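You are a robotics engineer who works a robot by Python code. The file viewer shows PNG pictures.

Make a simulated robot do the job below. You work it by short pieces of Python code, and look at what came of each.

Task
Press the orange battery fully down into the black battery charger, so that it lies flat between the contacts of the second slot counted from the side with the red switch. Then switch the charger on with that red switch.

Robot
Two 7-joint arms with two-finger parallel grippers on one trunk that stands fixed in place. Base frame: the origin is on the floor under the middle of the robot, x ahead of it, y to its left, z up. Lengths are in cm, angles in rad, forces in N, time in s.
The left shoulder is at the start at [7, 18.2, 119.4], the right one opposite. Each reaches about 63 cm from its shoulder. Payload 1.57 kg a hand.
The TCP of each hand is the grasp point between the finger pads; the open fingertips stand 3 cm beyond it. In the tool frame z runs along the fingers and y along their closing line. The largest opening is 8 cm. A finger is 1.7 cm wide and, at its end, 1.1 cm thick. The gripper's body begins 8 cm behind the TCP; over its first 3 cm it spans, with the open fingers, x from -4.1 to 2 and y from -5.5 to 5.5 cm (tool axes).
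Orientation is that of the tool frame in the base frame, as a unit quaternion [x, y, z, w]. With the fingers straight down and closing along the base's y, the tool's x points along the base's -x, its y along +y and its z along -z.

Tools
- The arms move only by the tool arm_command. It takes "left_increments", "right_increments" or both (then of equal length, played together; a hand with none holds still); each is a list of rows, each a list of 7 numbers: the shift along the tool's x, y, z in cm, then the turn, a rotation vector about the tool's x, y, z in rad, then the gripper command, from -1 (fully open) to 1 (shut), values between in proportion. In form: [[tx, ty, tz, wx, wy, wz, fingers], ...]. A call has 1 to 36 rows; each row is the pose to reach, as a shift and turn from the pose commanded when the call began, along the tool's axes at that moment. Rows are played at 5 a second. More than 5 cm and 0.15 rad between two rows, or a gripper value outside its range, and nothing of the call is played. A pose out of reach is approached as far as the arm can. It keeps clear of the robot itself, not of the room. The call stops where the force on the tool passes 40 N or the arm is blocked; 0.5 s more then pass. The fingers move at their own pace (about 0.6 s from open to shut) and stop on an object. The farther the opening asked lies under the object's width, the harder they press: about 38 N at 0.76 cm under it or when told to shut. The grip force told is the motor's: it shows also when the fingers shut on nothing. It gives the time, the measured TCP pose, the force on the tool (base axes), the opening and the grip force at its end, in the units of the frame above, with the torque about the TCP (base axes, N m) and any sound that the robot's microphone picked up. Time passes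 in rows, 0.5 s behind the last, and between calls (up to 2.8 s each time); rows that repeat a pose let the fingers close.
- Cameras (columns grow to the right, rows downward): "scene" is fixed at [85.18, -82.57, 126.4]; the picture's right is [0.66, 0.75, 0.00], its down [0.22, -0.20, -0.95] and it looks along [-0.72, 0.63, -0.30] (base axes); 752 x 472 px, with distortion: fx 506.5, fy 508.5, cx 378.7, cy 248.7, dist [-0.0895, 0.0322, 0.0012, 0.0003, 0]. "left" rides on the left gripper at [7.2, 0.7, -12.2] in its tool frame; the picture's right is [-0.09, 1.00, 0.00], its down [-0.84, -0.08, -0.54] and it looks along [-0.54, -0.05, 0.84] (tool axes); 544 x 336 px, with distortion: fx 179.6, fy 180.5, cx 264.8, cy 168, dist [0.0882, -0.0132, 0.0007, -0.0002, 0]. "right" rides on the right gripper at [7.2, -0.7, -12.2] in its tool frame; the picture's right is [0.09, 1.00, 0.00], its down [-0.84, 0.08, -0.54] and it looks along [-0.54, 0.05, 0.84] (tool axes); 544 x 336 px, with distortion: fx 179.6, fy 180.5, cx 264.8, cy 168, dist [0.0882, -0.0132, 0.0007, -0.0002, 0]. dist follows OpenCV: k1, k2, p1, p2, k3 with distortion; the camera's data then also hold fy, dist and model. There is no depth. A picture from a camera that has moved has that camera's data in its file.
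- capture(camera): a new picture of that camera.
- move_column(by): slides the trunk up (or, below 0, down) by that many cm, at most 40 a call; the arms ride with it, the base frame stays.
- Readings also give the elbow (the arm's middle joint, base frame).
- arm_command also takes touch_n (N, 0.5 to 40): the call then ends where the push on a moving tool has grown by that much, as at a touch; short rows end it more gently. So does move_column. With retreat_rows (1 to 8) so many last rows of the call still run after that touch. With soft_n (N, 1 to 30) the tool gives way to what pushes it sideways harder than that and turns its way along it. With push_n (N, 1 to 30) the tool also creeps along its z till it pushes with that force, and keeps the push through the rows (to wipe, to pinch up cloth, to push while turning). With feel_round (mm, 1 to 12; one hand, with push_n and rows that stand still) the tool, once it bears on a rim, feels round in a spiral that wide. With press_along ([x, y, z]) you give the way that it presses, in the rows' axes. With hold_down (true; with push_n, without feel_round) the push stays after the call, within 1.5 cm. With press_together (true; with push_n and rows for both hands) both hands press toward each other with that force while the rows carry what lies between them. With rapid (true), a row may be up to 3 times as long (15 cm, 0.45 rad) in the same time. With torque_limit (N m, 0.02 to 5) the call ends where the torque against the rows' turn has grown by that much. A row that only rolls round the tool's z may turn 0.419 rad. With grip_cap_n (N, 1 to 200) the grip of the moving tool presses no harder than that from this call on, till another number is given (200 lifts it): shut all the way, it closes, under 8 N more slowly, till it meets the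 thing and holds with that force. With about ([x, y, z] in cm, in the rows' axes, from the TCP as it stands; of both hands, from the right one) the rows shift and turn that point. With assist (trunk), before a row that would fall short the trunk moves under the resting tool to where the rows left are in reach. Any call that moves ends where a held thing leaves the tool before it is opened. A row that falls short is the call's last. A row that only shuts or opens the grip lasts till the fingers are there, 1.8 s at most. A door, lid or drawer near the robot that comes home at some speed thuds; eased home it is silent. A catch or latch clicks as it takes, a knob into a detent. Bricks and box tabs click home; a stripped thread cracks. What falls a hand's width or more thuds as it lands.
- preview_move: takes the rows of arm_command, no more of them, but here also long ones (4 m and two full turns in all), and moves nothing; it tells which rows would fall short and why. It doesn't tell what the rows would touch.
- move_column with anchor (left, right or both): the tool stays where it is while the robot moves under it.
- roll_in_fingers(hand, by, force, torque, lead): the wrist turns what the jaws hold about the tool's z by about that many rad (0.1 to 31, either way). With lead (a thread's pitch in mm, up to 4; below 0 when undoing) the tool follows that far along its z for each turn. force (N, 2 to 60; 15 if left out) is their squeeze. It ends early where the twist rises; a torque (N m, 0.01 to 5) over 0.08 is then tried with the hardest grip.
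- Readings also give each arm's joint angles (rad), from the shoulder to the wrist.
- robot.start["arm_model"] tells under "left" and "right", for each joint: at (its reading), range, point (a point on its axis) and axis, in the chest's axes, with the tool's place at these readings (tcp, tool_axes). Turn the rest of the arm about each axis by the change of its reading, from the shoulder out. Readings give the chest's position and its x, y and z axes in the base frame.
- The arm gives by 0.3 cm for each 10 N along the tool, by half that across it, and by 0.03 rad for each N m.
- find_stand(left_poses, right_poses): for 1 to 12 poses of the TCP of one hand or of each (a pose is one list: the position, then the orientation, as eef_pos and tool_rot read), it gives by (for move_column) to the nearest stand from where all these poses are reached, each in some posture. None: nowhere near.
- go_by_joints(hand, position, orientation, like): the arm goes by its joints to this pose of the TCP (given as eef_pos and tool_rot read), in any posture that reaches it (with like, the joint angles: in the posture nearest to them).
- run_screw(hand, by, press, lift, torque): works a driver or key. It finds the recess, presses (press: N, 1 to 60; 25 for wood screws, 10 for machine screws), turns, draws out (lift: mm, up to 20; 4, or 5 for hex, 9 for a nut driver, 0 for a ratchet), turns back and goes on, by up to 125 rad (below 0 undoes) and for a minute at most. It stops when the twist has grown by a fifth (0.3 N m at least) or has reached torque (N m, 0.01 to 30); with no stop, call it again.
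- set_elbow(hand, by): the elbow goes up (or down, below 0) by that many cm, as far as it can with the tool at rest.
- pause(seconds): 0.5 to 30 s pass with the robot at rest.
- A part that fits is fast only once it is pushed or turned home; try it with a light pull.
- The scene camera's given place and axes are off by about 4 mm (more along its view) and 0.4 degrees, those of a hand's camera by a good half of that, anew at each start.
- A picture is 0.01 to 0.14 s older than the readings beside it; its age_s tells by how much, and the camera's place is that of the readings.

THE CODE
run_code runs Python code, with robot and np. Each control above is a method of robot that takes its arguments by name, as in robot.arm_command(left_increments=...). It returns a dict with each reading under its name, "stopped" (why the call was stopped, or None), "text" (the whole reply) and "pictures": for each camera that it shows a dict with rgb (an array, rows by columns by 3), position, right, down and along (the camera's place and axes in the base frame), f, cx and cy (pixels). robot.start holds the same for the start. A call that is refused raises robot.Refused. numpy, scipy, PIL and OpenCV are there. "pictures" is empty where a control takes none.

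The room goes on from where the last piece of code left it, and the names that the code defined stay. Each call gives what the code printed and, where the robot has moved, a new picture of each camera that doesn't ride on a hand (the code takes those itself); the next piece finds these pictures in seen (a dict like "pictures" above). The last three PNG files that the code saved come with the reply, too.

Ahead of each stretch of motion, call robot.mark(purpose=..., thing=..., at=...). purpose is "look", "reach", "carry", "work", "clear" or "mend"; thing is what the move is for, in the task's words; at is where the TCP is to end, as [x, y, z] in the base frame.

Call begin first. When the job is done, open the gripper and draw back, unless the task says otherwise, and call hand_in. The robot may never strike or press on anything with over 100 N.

Request:
begin()

```text
The code runs in /workdir/runs/start0.
t: 0.0
left_eef_pos: [27.41, -5.45, 114.51]
left_tool_rot: [-0.001, 1.0, 0.0, 0.0]
left_force: [-0.2, -0.9, 0.0]
left_ft_torque: [0.0, -0.01, 0.01]
left_grip_width: 7.98
left_grip_force: 0.1
left_joint angles: [2.138, -0.07, -1.442, 1.407, -1.021, 1.728, -1.581]
left_elbow: [25.09, 14.49, 131.01]
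right_eef_pos: [18.75, -27.24, 114.6]
right_tool_rot: [0.0, 1.0, 0.0, 0.0]
right_force: [-0.4, -0.3, 0.6]
right_ft_torque: [-0.01, 0.01, 0.02]
right_grip_width: 8.0
right_grip_force: 0.1
right_joint angles: [0.658, 2.122, 0.017, 2.276, -0.745, 1.778, -2.534]
right_elbow: [1.65, -36.81, 129.86]
trunk travel left (down, up): [-83.1, 10.9]
chest position: [0.18, -0.11, 119.49]
chest axes: [[1.0, 0.0004, -0.0013], [-0.0004, 1.0, 0.0018], [0.0013, -0.0018, 1.0]]
at 0 s; pictures: scene
```

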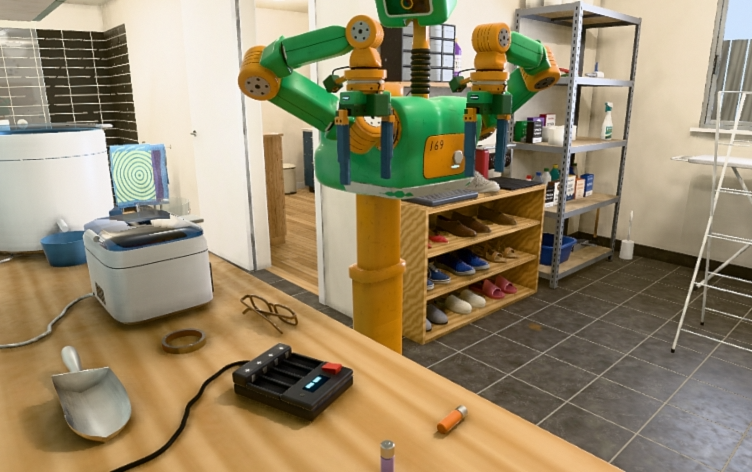

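```python
import numpy as np, cv2
from PIL import Image
print(robot.start.keys())
print(robot.start['arm_model'])
s=robot.start['pictures']['scene']
print({k:v for k,v in s.items() if k!='rgb'})
im=Image.fromarray(s['rgb'])
im.crop((210,320,490,472)).resize((1400,760),Image.LANCZOS).save('s.png')
for c in ['left','right']:
    r=robot.capture(camera=c)
    p=r['pictures'][c]
    print({k:v for k,v in p.items() if k!='rgb'})
    Image.fromarray(p['rgb']).resize((1088,672),Image.LANCZOS).save(c+'.png')
    globals()['p0'+c]=p
```

```text
dict_keys(['stopped', 'text', 't', 'left_eef_pos', 'left_tool_rot', 'left_force', 'left_ft_torque', 'left_grip_width', 'left_grip_force', 'left_joint angles', 'left_elbow', 'right_eef_pos', 'right_tool_rot', 'right_force', 'right_ft_torque', 'right_grip_width', 'right_grip_force', 'right_joint angles', 'right_elbow', 'trunk travel left (down, up)', 'chest position', 'chest axes', 'pictures', 'arm_model'])
{'left': {'at': [2.13785, -0.06964, -1.44077, 1.40708, -1.02032, 1.72823, -1.58057], 'range': [[-1.15192, 2.96706], [-0.40143, 2.56563], [-2.56563, 2.56563], [0.03491, 2.51327], [-2.86234, 2.86234], [-2.00713, 2.00713], [-3.00197, 3.00197]], 'point': [[6.84, 13.2, -0.03], [6.84, 18.42, -0.04], [12.35, 17.97, 3.47], [24.91, 14.71, 11.85], [26.89, 8.55, 14.04], [27.04, -4.98, 16.24], [27.05, -5.0, 10.74]], 'axis': [[0.0, -1.0, 0.0018], [-0.5382, 0.0016, 0.8428], [-0.8407, 0.0687, -0.5371], [0.5261, -0.1308, -0.8403], [-0.0108, 0.987, -0.1604], [0.9999, 0.0112, 0.0018], [-0.0019, 0.0036, 1.0]], 'slides': [False, False, False, False, False, False, False], 'tcp': [27.08, -5.05, -4.76], 'tool_axes': [[-1.0, -0.0014, -0.0018], [-0.0014, 1.0, -0.0036], [0.0019, -0.0036, -1.0]]}, 'right': {'at': [0.65869, 2.12284, 0.01693, 2.27626, -0.74508, 1.77797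, -2.53422], 'range': [[-1.15192, 2.96706], [-0.40143, 2.56563], [-2.56563, 2.56563], [0.03491, 2.51327], [-2.86234, 2.86234], [-2.00713, 2.00713], [-3.00197, 3.00197]], 'point': [[6.84, -12.76, 0.01], [6.84, -17.98, 0.02], [4.73, -23.56, 2.75], [1.56, -36.54, 10.5], [7.33, -34.37, 13.45], [18.34, -26.7, 16.27], [18.35, -26.71, 10.77]], 'axis': [[0.0, -1.0, 0.0018], [-0.7899, -0.0011, -0.6132], [-0.3216, -0.8507, 0.4159], [-0.5354, 0.5256, 0.6611], [0.8031, 0.5592, 0.2057], [-0.5709, 0.821, -0.0033], [0.0019, -0.0027, -1.0]], 'slides': [False, False, False, False, False, False, False], 'tcp': [18.38, -26.76, -4.73], 'tool_axes': [[-1.0, -0.0002, -0.0019], [-0.0002, 1.0, -0.0027], [0.0019, -0.0027, -1.0]]}}
{'position': array([ 85.18, -82.57, 126.4 ]), 'right': array([0.6623, 0.7493, 0.    ]), 'down': array([ 0.2237, -0.1977, -0.9544]), 'along': array([-0.7151,  0.6321, -0.2986]), 'f': 506.5, 'cx': 378.7, 'cy': 248.7, 'fy': 508.5, 'dist': array([-0.0895,  0.0322,  0.0012,  0.0003,  0.    ]), 'model': 'radial', 'age_s': 0.025}
{'position': array([ 20.23,  -4.89, 126.7 ]), 'right': array([ 9.050e-02,  9.959e-01, -8.000e-04]), 'down': array([ 0.8378, -0.0756,  0.5407]), 'along': array([ 0.5385, -0.0497, -0.8412]), 'f': 179.6, 'cx': 264.8, 'cy': 168.0, 'fy': 180.5, 'dist': array([ 0.0882, -0.0132,  0.0007, -0.0002,  0.    ]), 'model': 'radial', 'age_s': 0.054}
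{'position': array([ 11.51, -27.88, 126.64]), 'right': array([-0.0934,  0.9956,  0.002 ]), 'down': array([0.8376, 0.0775, 0.5407]), 'along': array([ 0.5382,  0.0522, -0.8412]), 'f': 179.6, 'cx': 264.8, 'cy': 168.0, 'fy': 180.5, 'dist': array([ 0.0882, -0.0132,  0.0007, -0.0002,  0.    ]), 'model': 'radial', 'age_s': 0.028}
at 0 s; pictures: s.png, left.png, right.png
```

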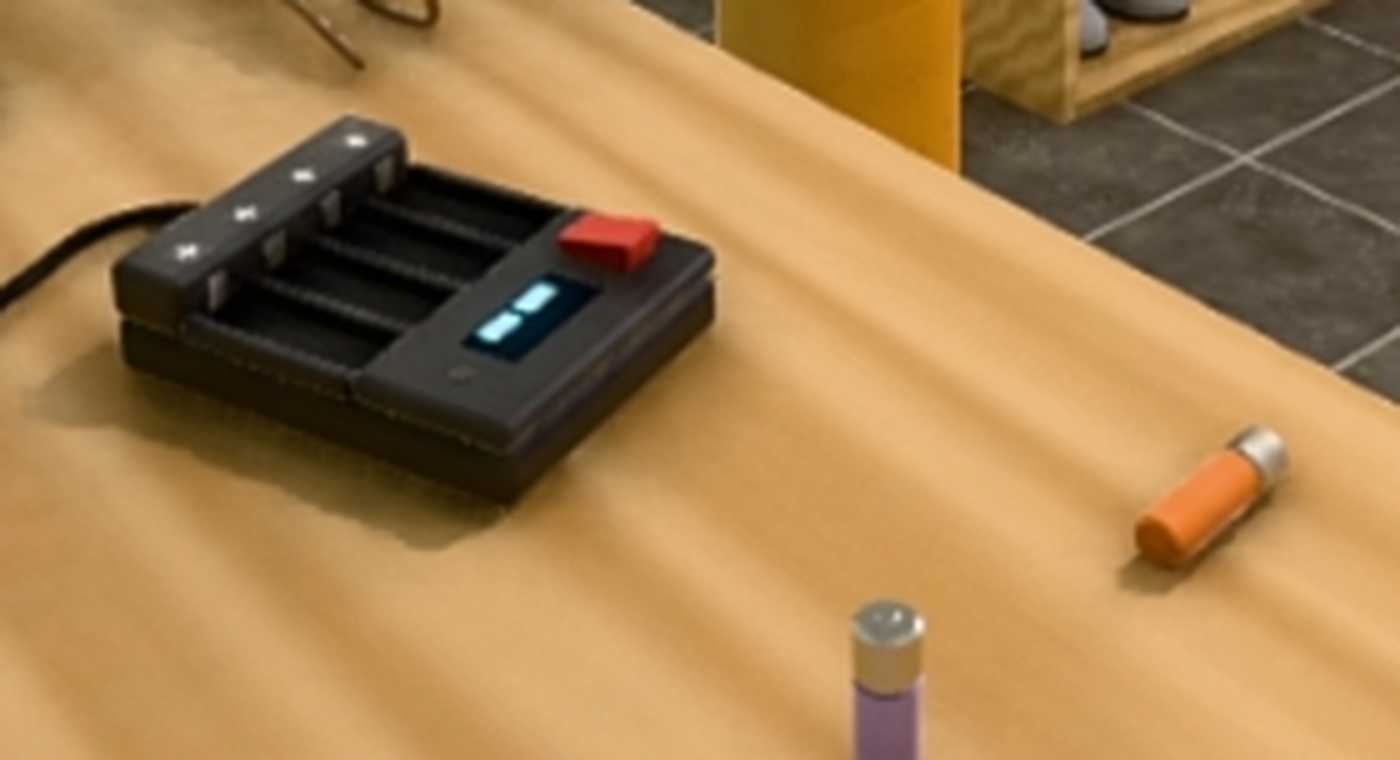

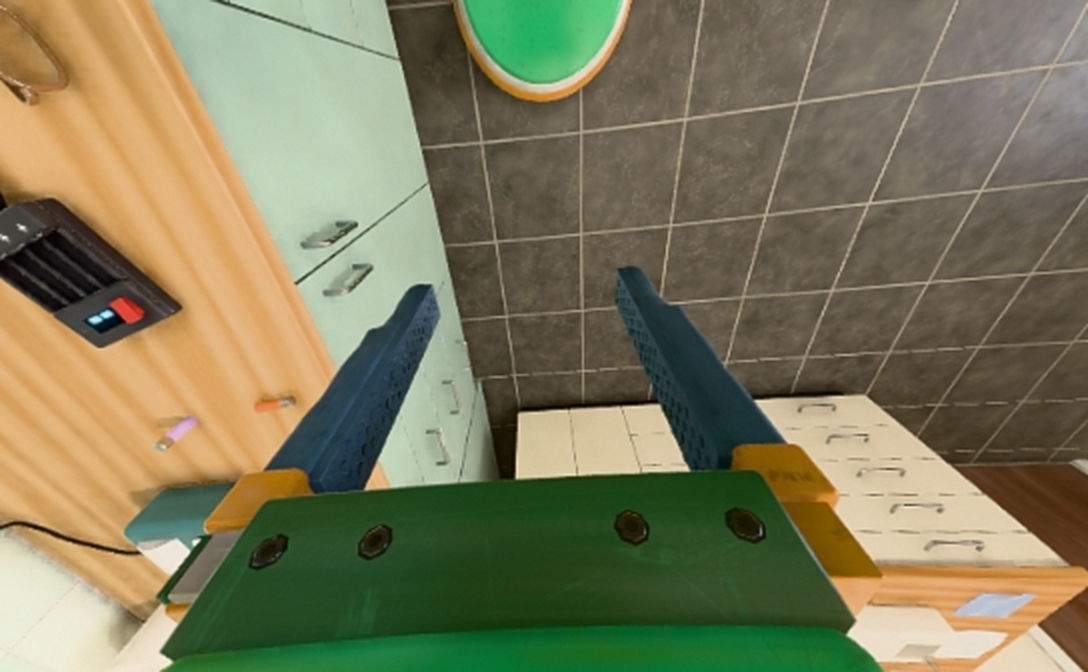

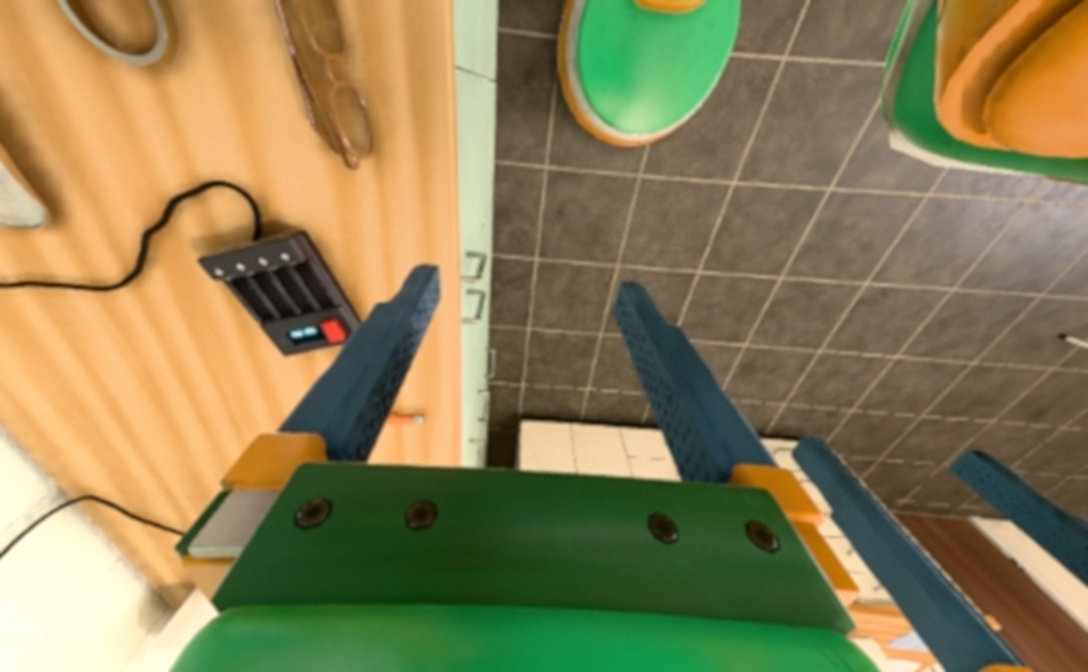

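```python
from scipy.spatial.transform import Rotation as Rot
def K(p): return np.array([[p['f'],0,p['cx']],[0,p.get('fy',p['f']),p['cy']],[0,0,1.]])
def Rc(p):
    M=np.array([p['right'],p['down'],p['along']]).T
    U,_,Vt=np.linalg.svd(M); return U@Vt
def ray(p,uv):
    n=cv2.undistortPointsIter(np.array([[uv]],float),K(p),np.array(p['dist'],float),None,None,(cv2.TERM_CRITERIA_COUNT|cv2.TERM_CRITERIA_EPS,100,1e-9))[0,0]
    d=Rc(p)@np.array([n[0],n[1],1]); return np.array(p['position'],float),d/np.linalg.norm(d)
def proj(p,X):
    X=np.atleast_2d(np.array(X,float)); Y=(X-p['position'])@Rc(p)
    return cv2.projectPoints(Y,np.zeros(3),np.zeros(3),K(p),np.array(p['dist'],float))[0][:,0]
def onz(p,uv,z):
    o,d=ray(p,uv); return o+d*(z-o[2])/d[2]
def tri(obs):
    A=np.zeros((3,3));b=np.zeros(3)
    for p,uv in obs:
        o,d=ray(p,uv);M=np.eye(3)-np.outer(d,d);A+=M;b+=M@o
    X=np.linalg.solve(A,b)
    return X,[np.round(proj(p,X)[0]-uv,1) for p,uv in obs]
def crop(p,box,sc,name,pts=None,grid=10):
    from PIL import ImageDraw
    im=Image.fromarray(p['rgb']).crop(box).resize(((box[2]-box[0])*sc,(box[3]-box[1])*sc),Image.BICUBIC)
    d=ImageDraw.Draw(im)
    if grid:
        for u in range((box[0]//grid+1)*grid,box[2],grid):
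            x=(u-box[0]+.5)*sc; d.line([(x,0),(x,8)],fill=(255,255,0)); d.text((x+2,8),str(u),fill=(0,0,255))
        for v in range((box[1]//grid+1)*grid,box[3],grid):
            y=(v-box[1]+.5)*sc; d.line([(0,y),(8,y)],fill=(255,255,0)); d.text((10,y-5),str(v),fill=(0,0,255))
    if pts is not None:
        for u,v in pts:
            x=(u-box[0]+.5)*sc;y=(v-box[1]+.5)*sc
            d.ellipse([x-2,y-2,x+2,y+2],fill=(0,255,0))
    im.save(name)
np.set_printoptions(precision=3,suppress=True)
S0=robot.start['pictures']['scene']
crop(S0,(220,330,370,430),8,'s.png')
crop(p0left,(0,85,160,240),7,'left.png')
crop(p0right,(90,100,230,230),8,'right.png')
```

```text
at 0 s; pictures: s.png, left.png, right.png
```

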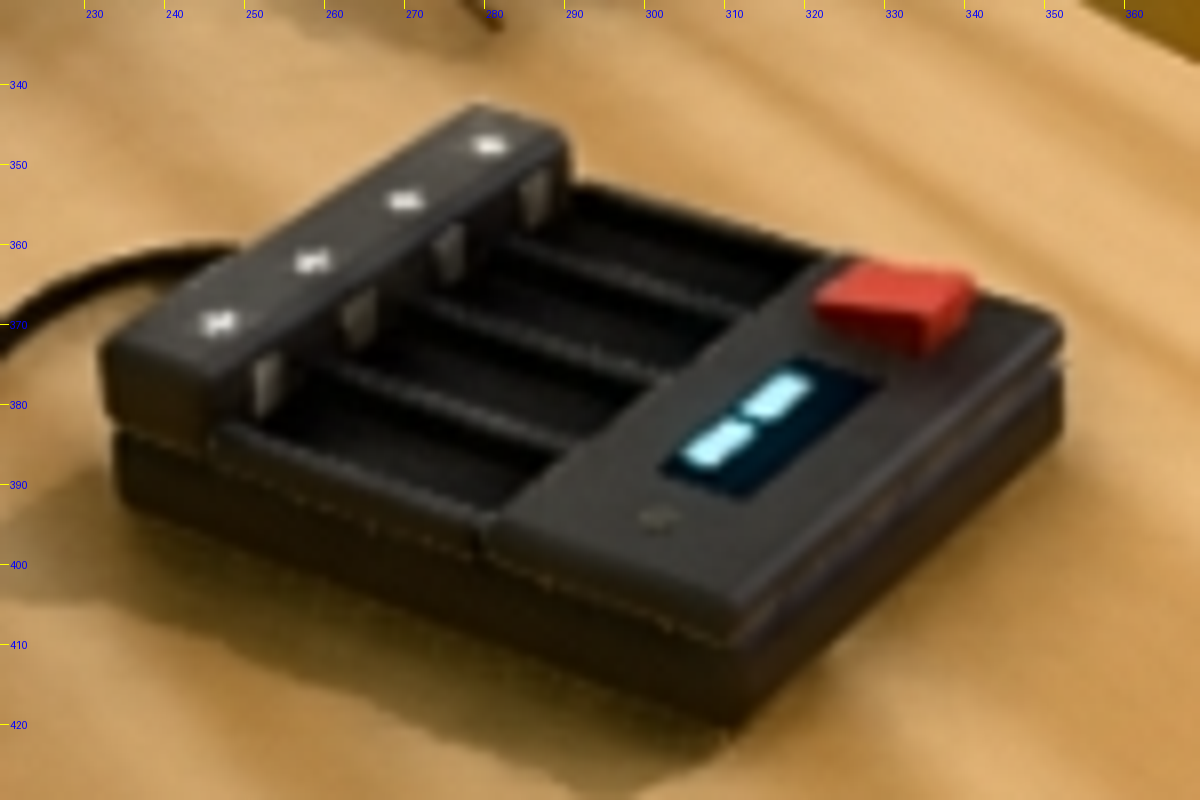

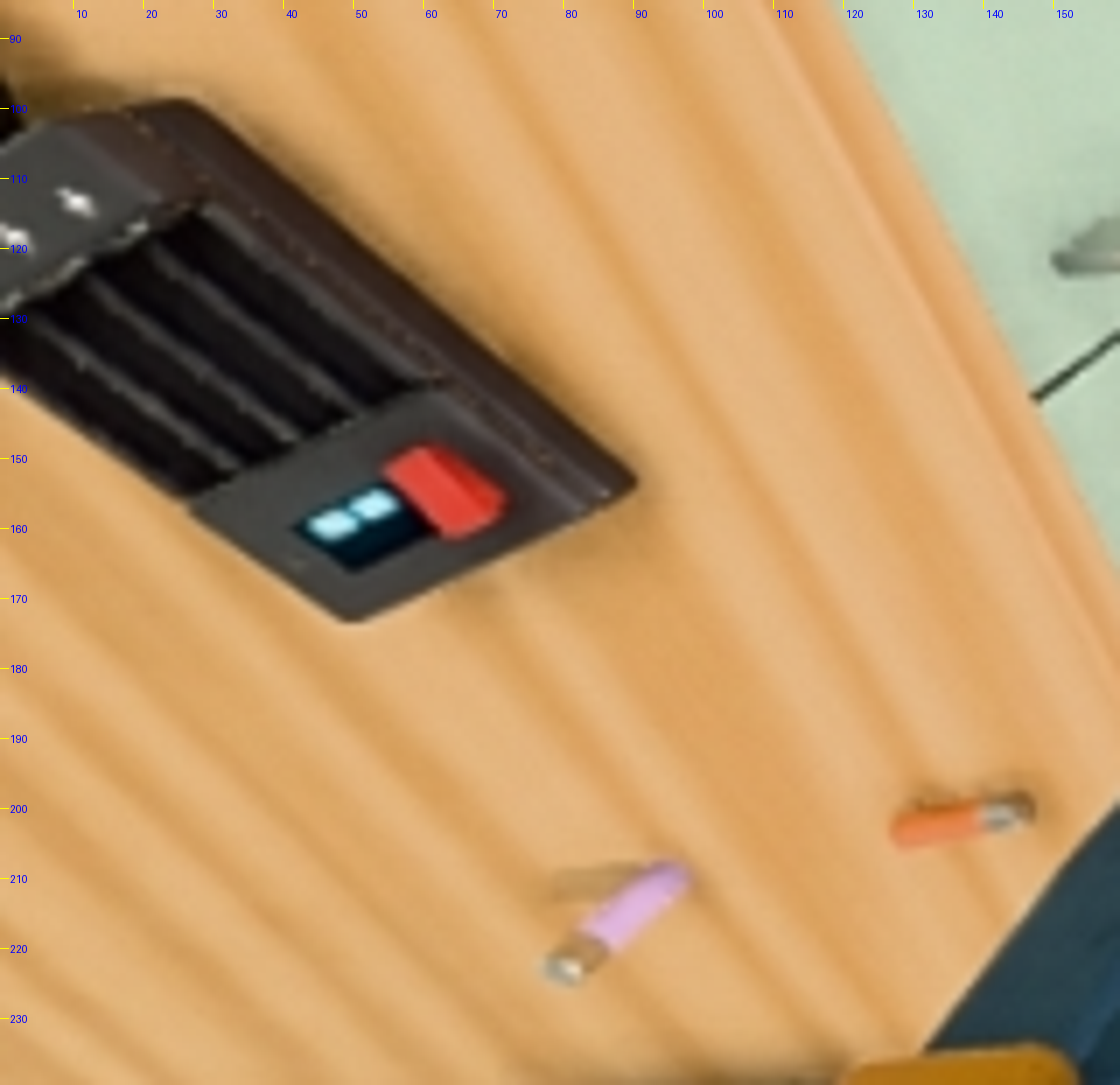

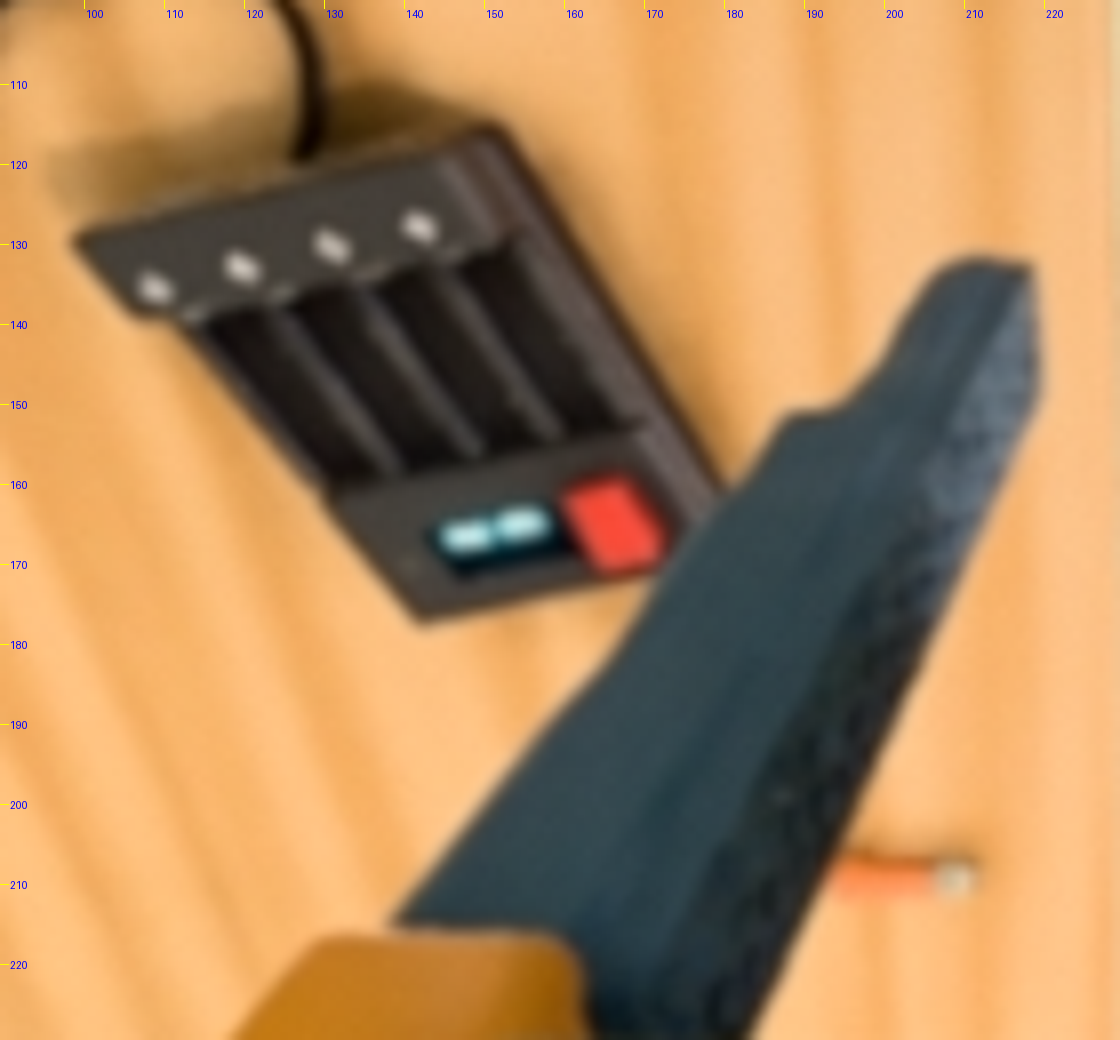

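```python
L0,R0=p0left,p0right
pts={
'plus1':[(S0,(280.6,347.6)),(L0,(10.4,113.4)),(R0,(141.8,127.7))],
'plus2':[(S0,(270,354.5)),(L0,(1.3,118.5)),(R0,(130.8,130.2))],
'plus3':[(S0,(258.6,362.1)),(R0,(119.6,132.9))],
'plus4':[(S0,(246.8,369.7)),(R0,(108.8,135.6))],
'd1':[(S0,(316.6,378.8)),(L0,(53,156.6)),(R0,(154.7,164.8))],
'd2':[(S0,(309,385)),(L0,(47,159.4)),(R0,(147.7,166.5))],
'led':[(S0,(301.7,394)),(L0,(42,165)),(R0,(141,170))],
'corner':[(S0,(312,405)),(L0,(49.5,173)),(R0,(142,177.5))],
'cornerb':[(S0,(352,383)),(L0,(90,153.5))],
'cap':[(S0,(461.5,411)),(L0,(142.5,200.7)),(R0,(208.7,209))],
'purple':[(S0,(387.2,444)),(L0,(80,223))],
}
for k,o in pts.items(): print(k,*tri(o))
crop(S0,(420,390,490,445),14,'s.png')
```

```text
plus1 [ 27.124 -50.541  91.555] [array([-2.7, -1.3]), array([ 2.9, -0.3]), array([0.6, 1.3])]
plus2 [ 27.877 -52.712  91.562] [array([-2.8, -1.4]), array([ 3.1, -0.4]), array([0.7, 1.3])]
plus3 [ 28.645 -54.839  91.356] [array([-2.1, -0.5]), array([1.9, 0.8])]
plus4 [ 29.43  -57.01   91.374] [array([-2. , -0.6]), array([1.9, 0.7])]
d1 [ 36.261 -50.726  90.75 ] [array([-3.2, -1.1]), array([ 2.7, -0.5]), array([0.3, 1.3])]
d2 [ 36.827 -52.312  90.76 ] [array([-3.4, -1.2]), array([ 2.7, -0.4]), array([0.3, 1.2])]
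led [ 37.974 -54.103  90.77 ] [array([-2.9, -1.3]), array([ 3. , -0.8]), array([-0.2,  1.3])]
corner [ 40.293 -54.417  90.55 ] [array([-4.8, -1.5]), array([ 3.2, -0.3]), array([0.7, 1.2])]
cornerb [ 37.416 -45.723  88.603] [array([-2.8, -1.1]), array([2.5, 0.8])]
cap [ 51.757 -40.383  88.943] [array([-5.9,  0.3]), array([ 2.6, -0.5]), array([-0.1,  1.9])]
purple [ 54.119 -54.529  93.116] [array([-4.1, -1. ]), array([2.1, 0.5])]
at 0 s; pictures: s.png
```

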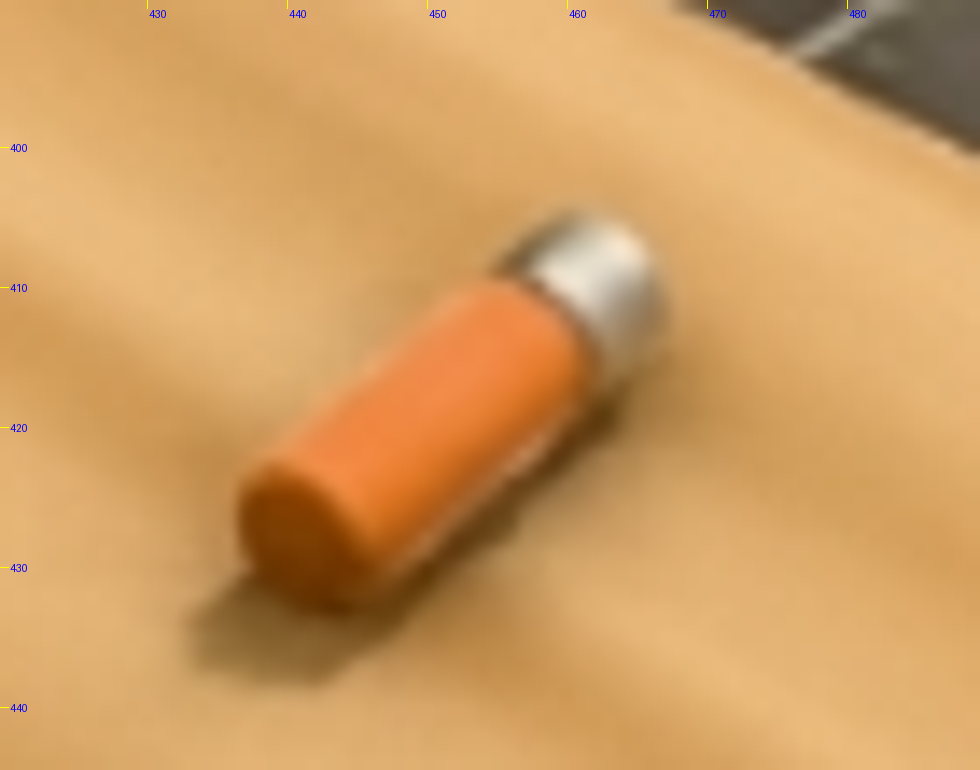

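```python
st=robot.start
def pose(r,h='right'): return np.array(r[h+'_eef_pos'],float),Rot.from_quat(r[h+'_tool_rot']).as_matrix()
def fingerpts(P,R,w):
    o=[]
    for s in (-1,1):
        for x in (-.85,.85):
            for y in (w/2,w/2+1.1):
                o.append(P+R@np.array([x,s*y,3]))
    return np.array(o)
crop(S0,(325,90,405,195),10,'a.png',proj(S0,fingerpts(*pose(st),8)))
crop(S0,(450,90,530,195),10,'b.png',proj(S0,fingerpts(*pose(st,'left'),8)))
crop(R0,(170,110,370,220),6,'c.png',proj(R0,fingerpts(*pose(st),8)))
for z in (88.5,88.8,89.1):
    a=onz(S0,(441.5,427.8),z); b=onz(S0,(462.3,410),z); print(a,b,np.linalg.norm(a-b),np.degrees(np.arctan2(*(b-a)[[1,0]])))
```

```text
[ 52.381 -43.646  88.5  ] [ 51.751 -39.065  88.5  ] 4.623708559644703 97.8335791415245
[ 52.641 -43.954  88.8  ] [ 52.015 -39.409  88.8  ] 4.587109283446992 97.83357914152448
[ 52.9   -44.262  89.1  ] [ 52.28  -39.754  89.1  ] 4.550510007249274 97.8335791415245
at 0 s; pictures: a.png, b.png, c.png
```

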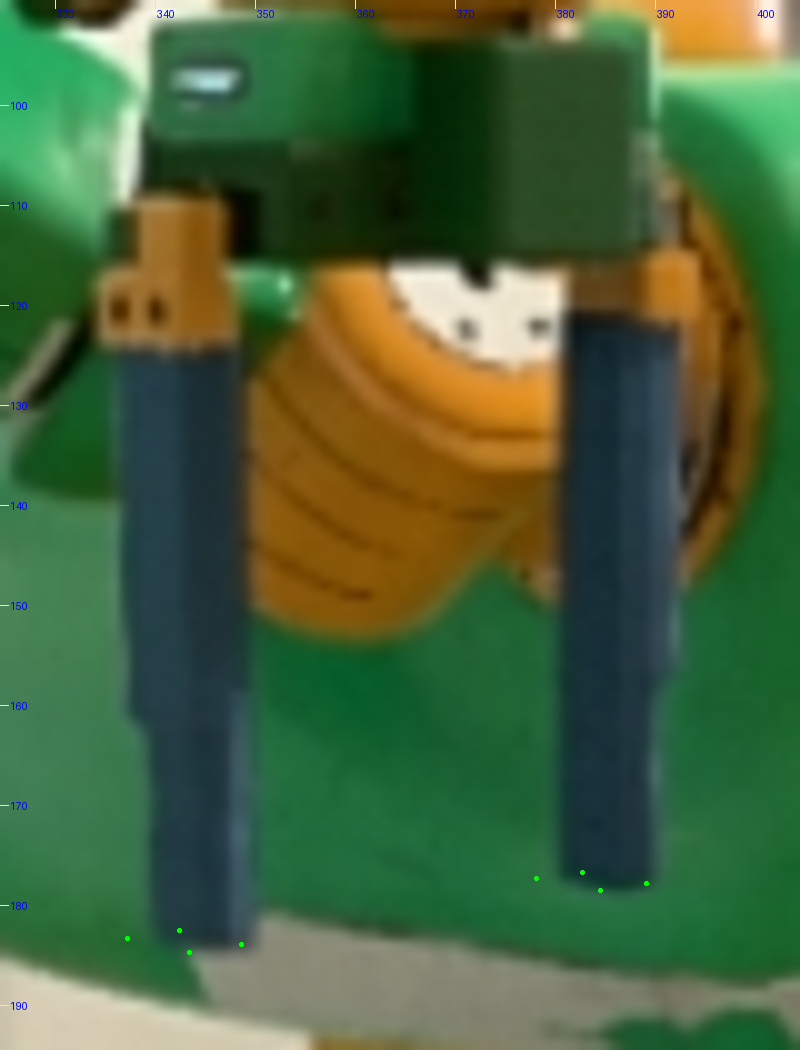

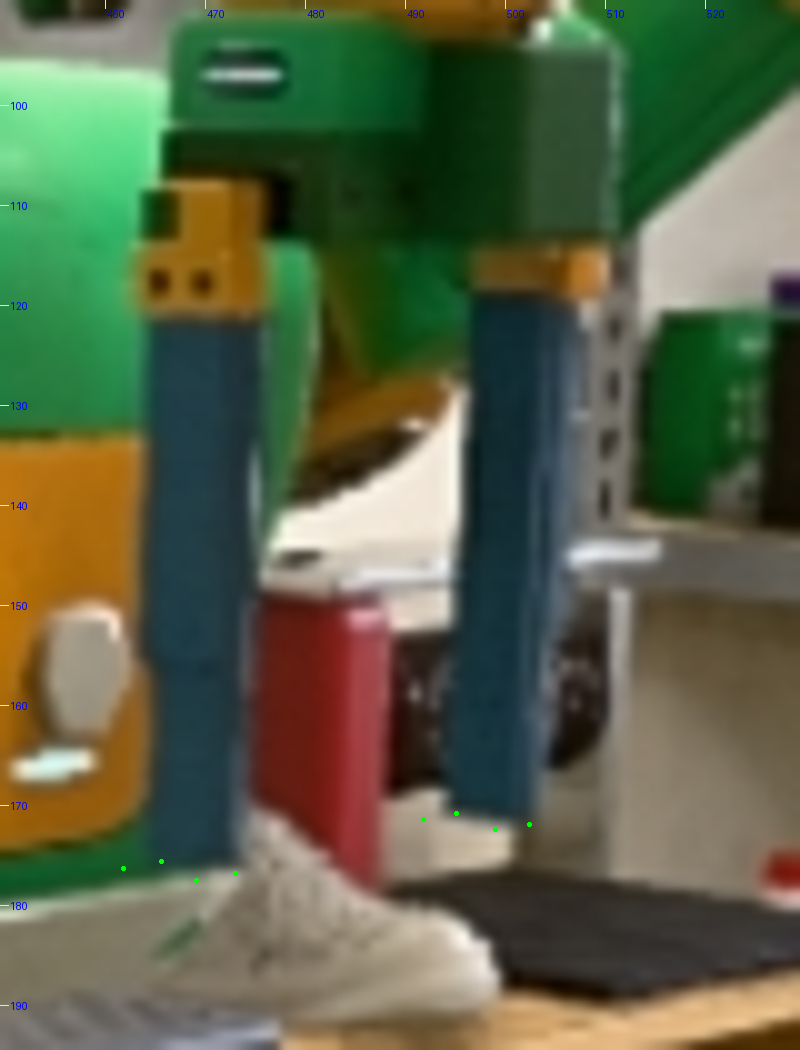

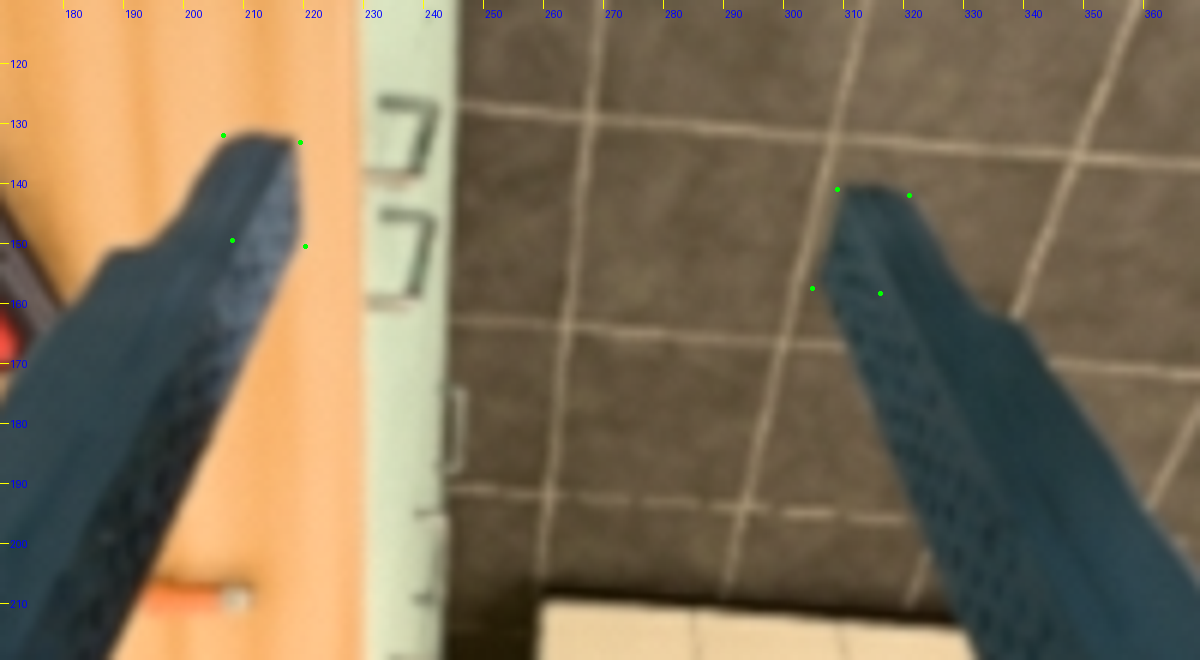

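```python
def Rtool(yaw,al=0,be=0):
    # tool x toward yaw (deg), z down; al: wrist leans toward +x tool ; be: wrist leans toward left of yaw dir (roll about horizontal axis)
    y=np.radians(yaw); x=np.array([np.cos(y),np.sin(y),0]); z=np.array([0,0,-1.]); R=np.array([x,np.cross(z,x),z]).T
    return R@Rot.from_rotvec([-np.radians(be),0,0]).as_matrix()@Rot.from_rotvec([0,-np.radians(al),0]).as_matrix()
print(Rtool(97.8,30,10))
B=np.array([52.0,-41.9,88.7])
def plist(P,R): return list(map(float,P))+list(map(float,Rot.from_matrix(R).as_quat()))
for al in (0,15,25,35,45,55):
    out=[]
    for be in (0,5,10,15,20,25,30):
        R=Rtool(97.8,al,be); P=B-R[:,2]*2.7
        W=P-21*R[:,2]
        r=robot.find_stand(right_poses=[plist(P,R)])
        out.append((be,round(float(np.linalg.norm((W-[7,-18.1,0])[:2])),1),r.get('by')))
    print(al,out)
print(r)
```

```text
[[-0.032  0.976  0.217]
 [ 0.87   0.134 -0.475]
 [-0.492  0.174 -0.853]]
0 [(0, 50.9, None), (5, 49.2, None), (10, 47.6, None), (15, 46.1, None), (20, 44.6, None), (25, 43.2, None), (30, 41.9, None)]
15 [(0, 47.6, None), (5, 45.9, None), (10, 44.2, None), (15, 42.5, None), (20, 41.0, None), (25, 39.5, -10.0), (30, 38.1, -10.0)]
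25 [(0, 45.8, None), (5, 44.1, None), (10, 42.5, None), (15, 40.8, None), (20, 39.3, -10.0), (25, 37.8, -10.0), (30, 36.4, -10.0)]
35 [(0, 44.4, None), (5, 42.8, None), (10, 41.3, None), (15, 39.7, -10.0), (20, 38.3, -10.0), (25, 36.8, -10.0), (30, 35.5, -10.0)]
45 [(0, 43.3, None), (5, 41.9, None), (10, 40.6, None), (15, 39.2, -10.0), (20, 37.9, -10.0), (25, 36.6, -10.0), (30, 35.4, -10.0)]
55 [(0, 42.6, None), (5, 41.5, None), (10, 40.3, None), (15, 39.2, -20.0), (20, 38.1, -20.0), (25, 37.1, -20.0), (30, 36.1, -20.0)]
{'stopped': None, 'text': 'by: -20.0', 'by': -20.0, 'pictures': {}}
at 0 s; pictures: scene
```

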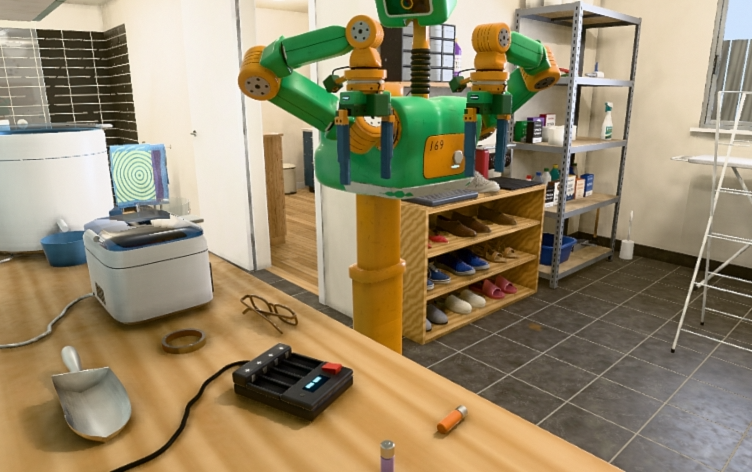

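```python
robot.mark(purpose='reach',thing='orange battery',at=[18.75,-27.24,103.6])
r=robot.move_column(by=-11); print(r['text'])
def cap(c='right'): return robot.capture(camera=c)['pictures'][c]
R1=cap(); L1=cap('left'); S1=cap('scene'); r1=r
def gam(p,g=0.5):
    q=dict(p); q['rgb']=(255*(p['rgb']/255.)**g).astype(np.uint8); return q
def around(p,X,hw,hh,sc,name,pts=None,g=1):
    u,v=np.round(proj(p,X)[0]).astype(int)
    crop(gam(p,g),(u-hw,v-hh,u+hw,v+hh),sc,name,None if pts is None else proj(p,pts))
around(R1,[32,-52,90],65,45,9,'a.png',g=0.55)
Image.fromarray(L1['rgb']).resize((1088,672),Image.LANCZOS).save('b.png')
```

```text
t: 1.9
left_eef_pos: [27.28, -5.42, 103.63]
left_tool_rot: [-0.001, 1.0, 0.001, -0.001]
left_force: [0.6, -0.2, 1.2]
left_ft_torque: [0.0, 0.05, 0.01]
left_grip_width: 7.98
left_grip_force: 0.0
left_joint angles: [2.14, -0.072, -1.442, 1.405, -1.018, 1.73, -1.581]
left_elbow: [25.19, 14.39, 120.22]
right_eef_pos: [18.66, -27.19, 103.71]
right_tool_rot: [0.0, 1.0, 0.0, -0.001]
right_force: [-0.1, -0.1, -0.2]
right_ft_torque: [-0.03, -0.01, 0.02]
right_grip_width: 8.0
right_grip_force: 0.1
right_joint angles: [0.654, 2.126, 0.017, 2.274, -0.744, 1.775, -2.538]
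right_elbow: [1.8, -36.58, 118.93]
trunk travel left (down, up): [-72.1, 21.9]
chest position: [0.11, -0.06, 108.47]
chest axes: [[1.0, 0.0, -0.0012], [0.0, 1.0, 0.0017], [0.0012, -0.0017, 1.0]]
at 2 s; pictures: scene, a.png, b.png
```

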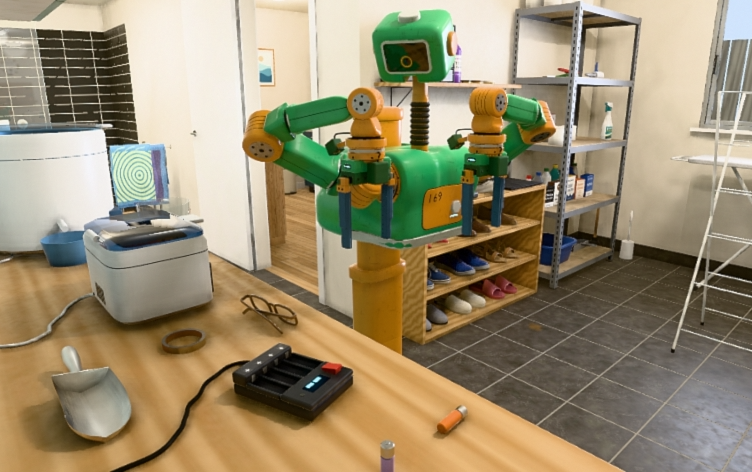

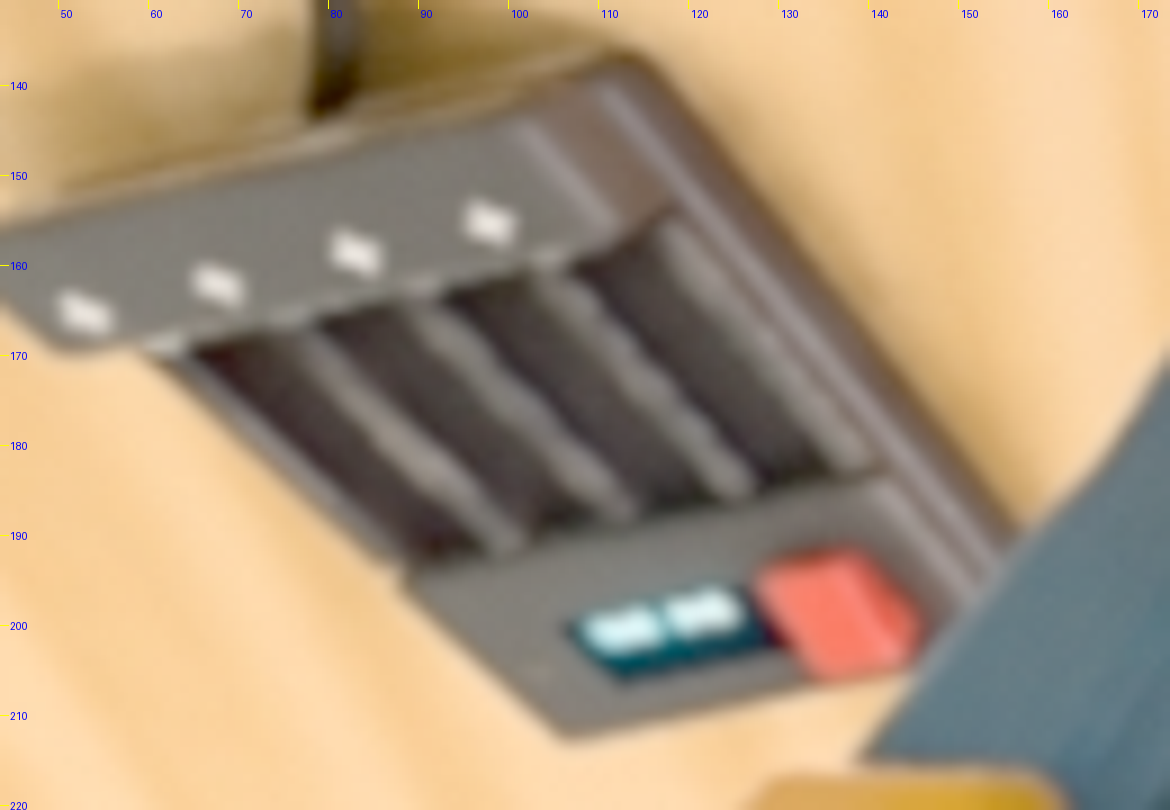

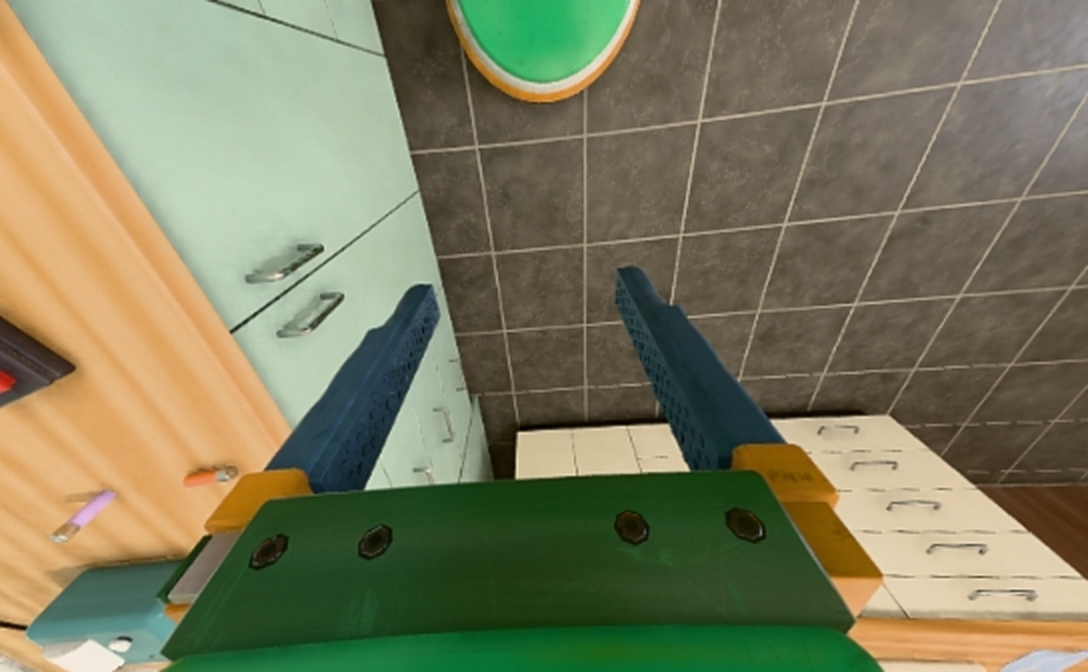

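```python
from scipy.interpolate import CubicSpline, PchipInterpolator
cur=r1
def g_of(w): return float(np.clip(1-2*w/8,-1,1))
def rows_of(poses,ws,P0=None,R0_=None):
    if P0 is None: P0,R0_=pose(cur)
    rows=[];prev=np.zeros(3)
    if np.isscalar(ws): ws=[ws]*len(poses)
    for (P,R),w in zip(poses,ws):
        rv=Rot.from_matrix(R0_.T@R).as_rotvec(); n=np.linalg.norm(rv)
        if n>1e-6:
            alt=rv*(n-2*np.pi)/n
            if np.linalg.norm(alt-prev)<np.linalg.norm(rv-prev): rv=alt
        prev=rv
        rows.append([*map(float,R0_.T@(P-P0)),*map(float,rv),g_of(w)])
    return rows
def steps(poses):
    ps=[pose(cur)]+list(poses)
    return max(np.linalg.norm(a[0]-b[0]) for a,b in zip(ps,ps[1:])),max(Rot.from_matrix(a[1].T@b[1]).magnitude() for a,b in zip(ps,ps[1:]))
# option B: tool x toward minus end; wrist leans to the plus end (al<0) and to the robot (be<0)
def grasp_pose(Bc,yawplus,al,be,d=0.4):
    R=Rtool(yawplus-180,-al,-be)
    a=np.radians(al); n=np.array([-np.sin(a),0,np.cos(a)])   # 'down' in pad plane
    c=np.array([-0.85,0,3.0])-d*n
    return Bc-R@c,R,c
for al,be,ga in [(35,12,0),(35,10,0),(35,8,0),(40,8,0),(40,6,0),(45,6,0),(45,4,0),(40,8,4),(40,6,4),(40,4,4)]:
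    P,R,c=grasp_pose(B,97.8+ga,al,be)
    ps=[(np.array([28,-44,100.]),Rtool(120)),(np.array([38,-42,99.]),Rtool(30,-5,5)),(P+[0,0,5],R),(P,R)]
    t=robot.preview_move(right_increments=rows_of(ps,3))
    print(al,be,ga,np.linalg.norm(P-21*R[:,2]-[6.95,-18.05,108.45]).round(2),t['text'][:300])
```

```text
35 12 0 40.85 right hand would fall short: row 3, 4 (row 3: joint 1, 2 at its end (1 is at the shoulder); short by 0.4 cm and 0.035 rad; another posture of the arm reaches the last pose; with assist the robot looks for a place from which the rows are in reach)
35 10 0 41.47 right hand would fall short: row 3, 4 (row 3: joint 1, 2 at its end (1 is at the shoulder); short by 0.7 cm and 0.087 rad; another posture of the arm reaches the last pose; with assist the robot looks for a place from which the rows are in reach)
35 8 0 42.09 right hand would fall short: row 3, 4 (row 3: joint 1, 2 at its end (1 is at the shoulder); short by 1.0 cm and 0.14 rad; another posture of the arm reaches the last pose; with assist the robot looks for a place from which the rows are in reach)
40 8 0 41.63 right hand would fall short: row 3, 4 (row 3: joint 1, 2 at its end (1 is at the shoulder); short by 1.0 cm and 0.14 rad; another posture of the arm reaches the last pose; with assist the robot looks for a place from which the rows are in reach)
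40 6 0 42.22 right hand would fall short: row 3, 4 (row 3: joint 1, 2 at its end (1 is at the shoulder); short by 1.3 cm and 0.192 rad; another posture of the arm reaches the last pose; with assist the robot looks for a place from which the rows are in reach)
45 6 0 41.88 right hand would fall short: row 3, 4 (row 3: joint 1, 2 at its end (1 is at the shoulder); short by 1.4 cm and 0.209 rad; another posture of the arm reaches the last pose; with assist the robot looks for a place from which the rows are in reach)
45 4 0 42.45 right hand would fall short: row 3, 4 (row 3: joint 1, 2 at its end (1 is at the shoulder); short by 1.7 cm and 0.262 rad; another posture of the arm reaches the last pose; with assist the robot looks for a place from which the rows are in reach)
40 8 4 40.75 right hand would fall short: row 3, 4 (row 3: joint 1, 2 at its end (1 is at the shoulder); short by 0.6 cm and 0.07 rad; another posture of the arm reaches the last pose; with assist the robot looks for a place from which the rows are in reach)
40 6 4 41.33 right hand would fall short: row 3, 4 (row 3: joint 1, 2 at its end (1 is at the shoulder); short by 0.9 cm and 0.105 rad; another posture of the arm reaches the last pose; with assist the robot looks for a place from which the rows are in reach)
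40 4 4 41.91 right hand would fall short: row 3, 4 (row 3: joint 1, 2 at its end (1 is at the shoulder); short by 1.2 cm and 0.14 rad; another posture of the arm reaches the last pose; with assist the robot looks for a place from which the rows are in reach)
at 2 s; pictures: scene
```

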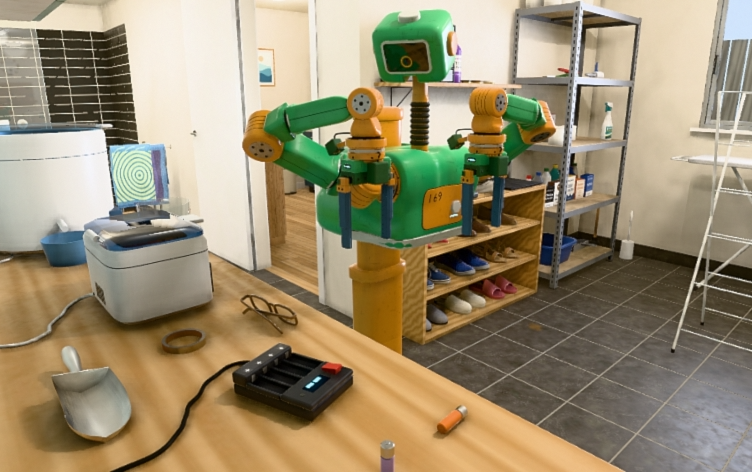

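```python
from scipy.optimize import least_squares
AM=robot.start['arm_model']['right']; lim=np.array(AM['range'])
def fk(q,r=None,allp=False):
    r=r or cur
    T=np.eye(4); T[:3,:3]=np.array(r['chest axes']).T; T[:3,3]=r['chest position']; js=[]
    for i in range(7):
        a=np.array(AM['axis'][i]);a=a/np.linalg.norm(a);p=np.array(AM['point'][i])
        js.append(T[:3,:3]@p+T[:3,3])
        Rj=Rot.from_rotvec(a*(q[i]-AM['at'][i])).as_matrix();Ti=np.eye(4);Ti[:3,:3]=Rj;Ti[:3,3]=p-Rj@p;T=T@Ti
    P=T[:3,:3]@np.array(AM['tcp'])+T[:3,3];R=T[:3,:3]@np.array(AM['tool_axes']).T
    return (P,R,np.array(js)) if allp else (P,R)
q0=np.array(cur['right_joint angles']); print(fk(q0,allp=True))
for q4 in (0.035,0.1,0.2,0.3,0.4,0.5,0.6,0.8):
    q=q0.copy();q[3]=q4;js=fk(q,allp=True)[2];print(q4,np.linalg.norm(js[5]-js[1]))
def ik(P,R,qi,w=0.02):
    def f(q):
        p,r=fk(q);return np.r_[p-P,20*Rot.from_matrix(r.T@R).as_rotvec(),w*(q-qi)]
    s=least_squares(f,np.clip(qi,lim[:,0]+.02,lim[:,1]-.02),bounds=(lim[:,0]+.01,lim[:,1]-.01));return s.x,np.linalg.norm(s.fun[:6])
P,R,c=grasp_pose(B,97.8,38,10)
for qi in ([2.0,0.4,1.3,0.5,-1,1,1],[1.6,0.5,1.3,0.5,1,1,1],[1.6,0.5,-1.3,0.5,1,1,1],[1.4,0.3,0,0.5,0,1,1]):
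    q,e=ik(P,R,np.array(qi)); print(q,e,fk(q,allp=True)[2][3])
for al,be,ga in [(35,14,0),(35,13,0),(35,12,0),(35,11,0),(35,10,0)]:
    P,R,c=grasp_pose(B,97.8+ga,al,be); print(al,be,np.linalg.norm(P-21*R[:,2]-[6.95,-18.05,108.45]).round(2),robot.find_stand(right_poses=[plist(P,R)])['text'])
```

```text
(array([ 18.517, -26.799, 103.673]), array([[-1.   , -0.001, -0.001],
       [-0.001,  1.   ,  0.   ],
       [ 0.001,  0.   , -1.   ]]), array([[  6.95 , -12.82 , 108.45 ],
       [  6.95 , -18.04 , 108.451],
       [  4.845, -23.614, 111.198],
       [  1.696, -36.581, 118.977],
       [  7.487, -34.432, 121.901],
       [ 18.536, -26.801, 124.673],
       [ 18.53 , -26.795, 119.173]]))
0.035 42.08232054384284
0.1 42.18177960782135
0.2 42.247915557073746
0.3 42.208618533666915
0.4 42.06398715959057
0.5 41.81438459170773
0.6 41.46043766321555
0.8 40.44332694637911
[ 1.814  0.077  2.534  0.664 -0.03   0.836  1.379] 3.289719167757678e-05 [ 28.434 -20.99  111.899]
[ 1.529 -0.064  1.521  0.664  1.193  1.027  1.021] 5.657367102794514e-05 [ 28.879 -18.862 107.66 ]
[1.223 0.2   0.204 0.664 2.481 1.45  1.142] 9.117728887483247e-05 [ 27.739 -22.827 103.248]
[ 1.476 -0.058  1.357  0.664  1.362  1.082  1.002] 9.381639454534786e-05 [ 28.831 -18.966 106.866]
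35 14 40.24 by: None
35 13 40.54 by: None
35 12 40.85 by: None
35 11 41.16 by: None
35 10 41.47 by: None
at 2 s; pictures: scene
```

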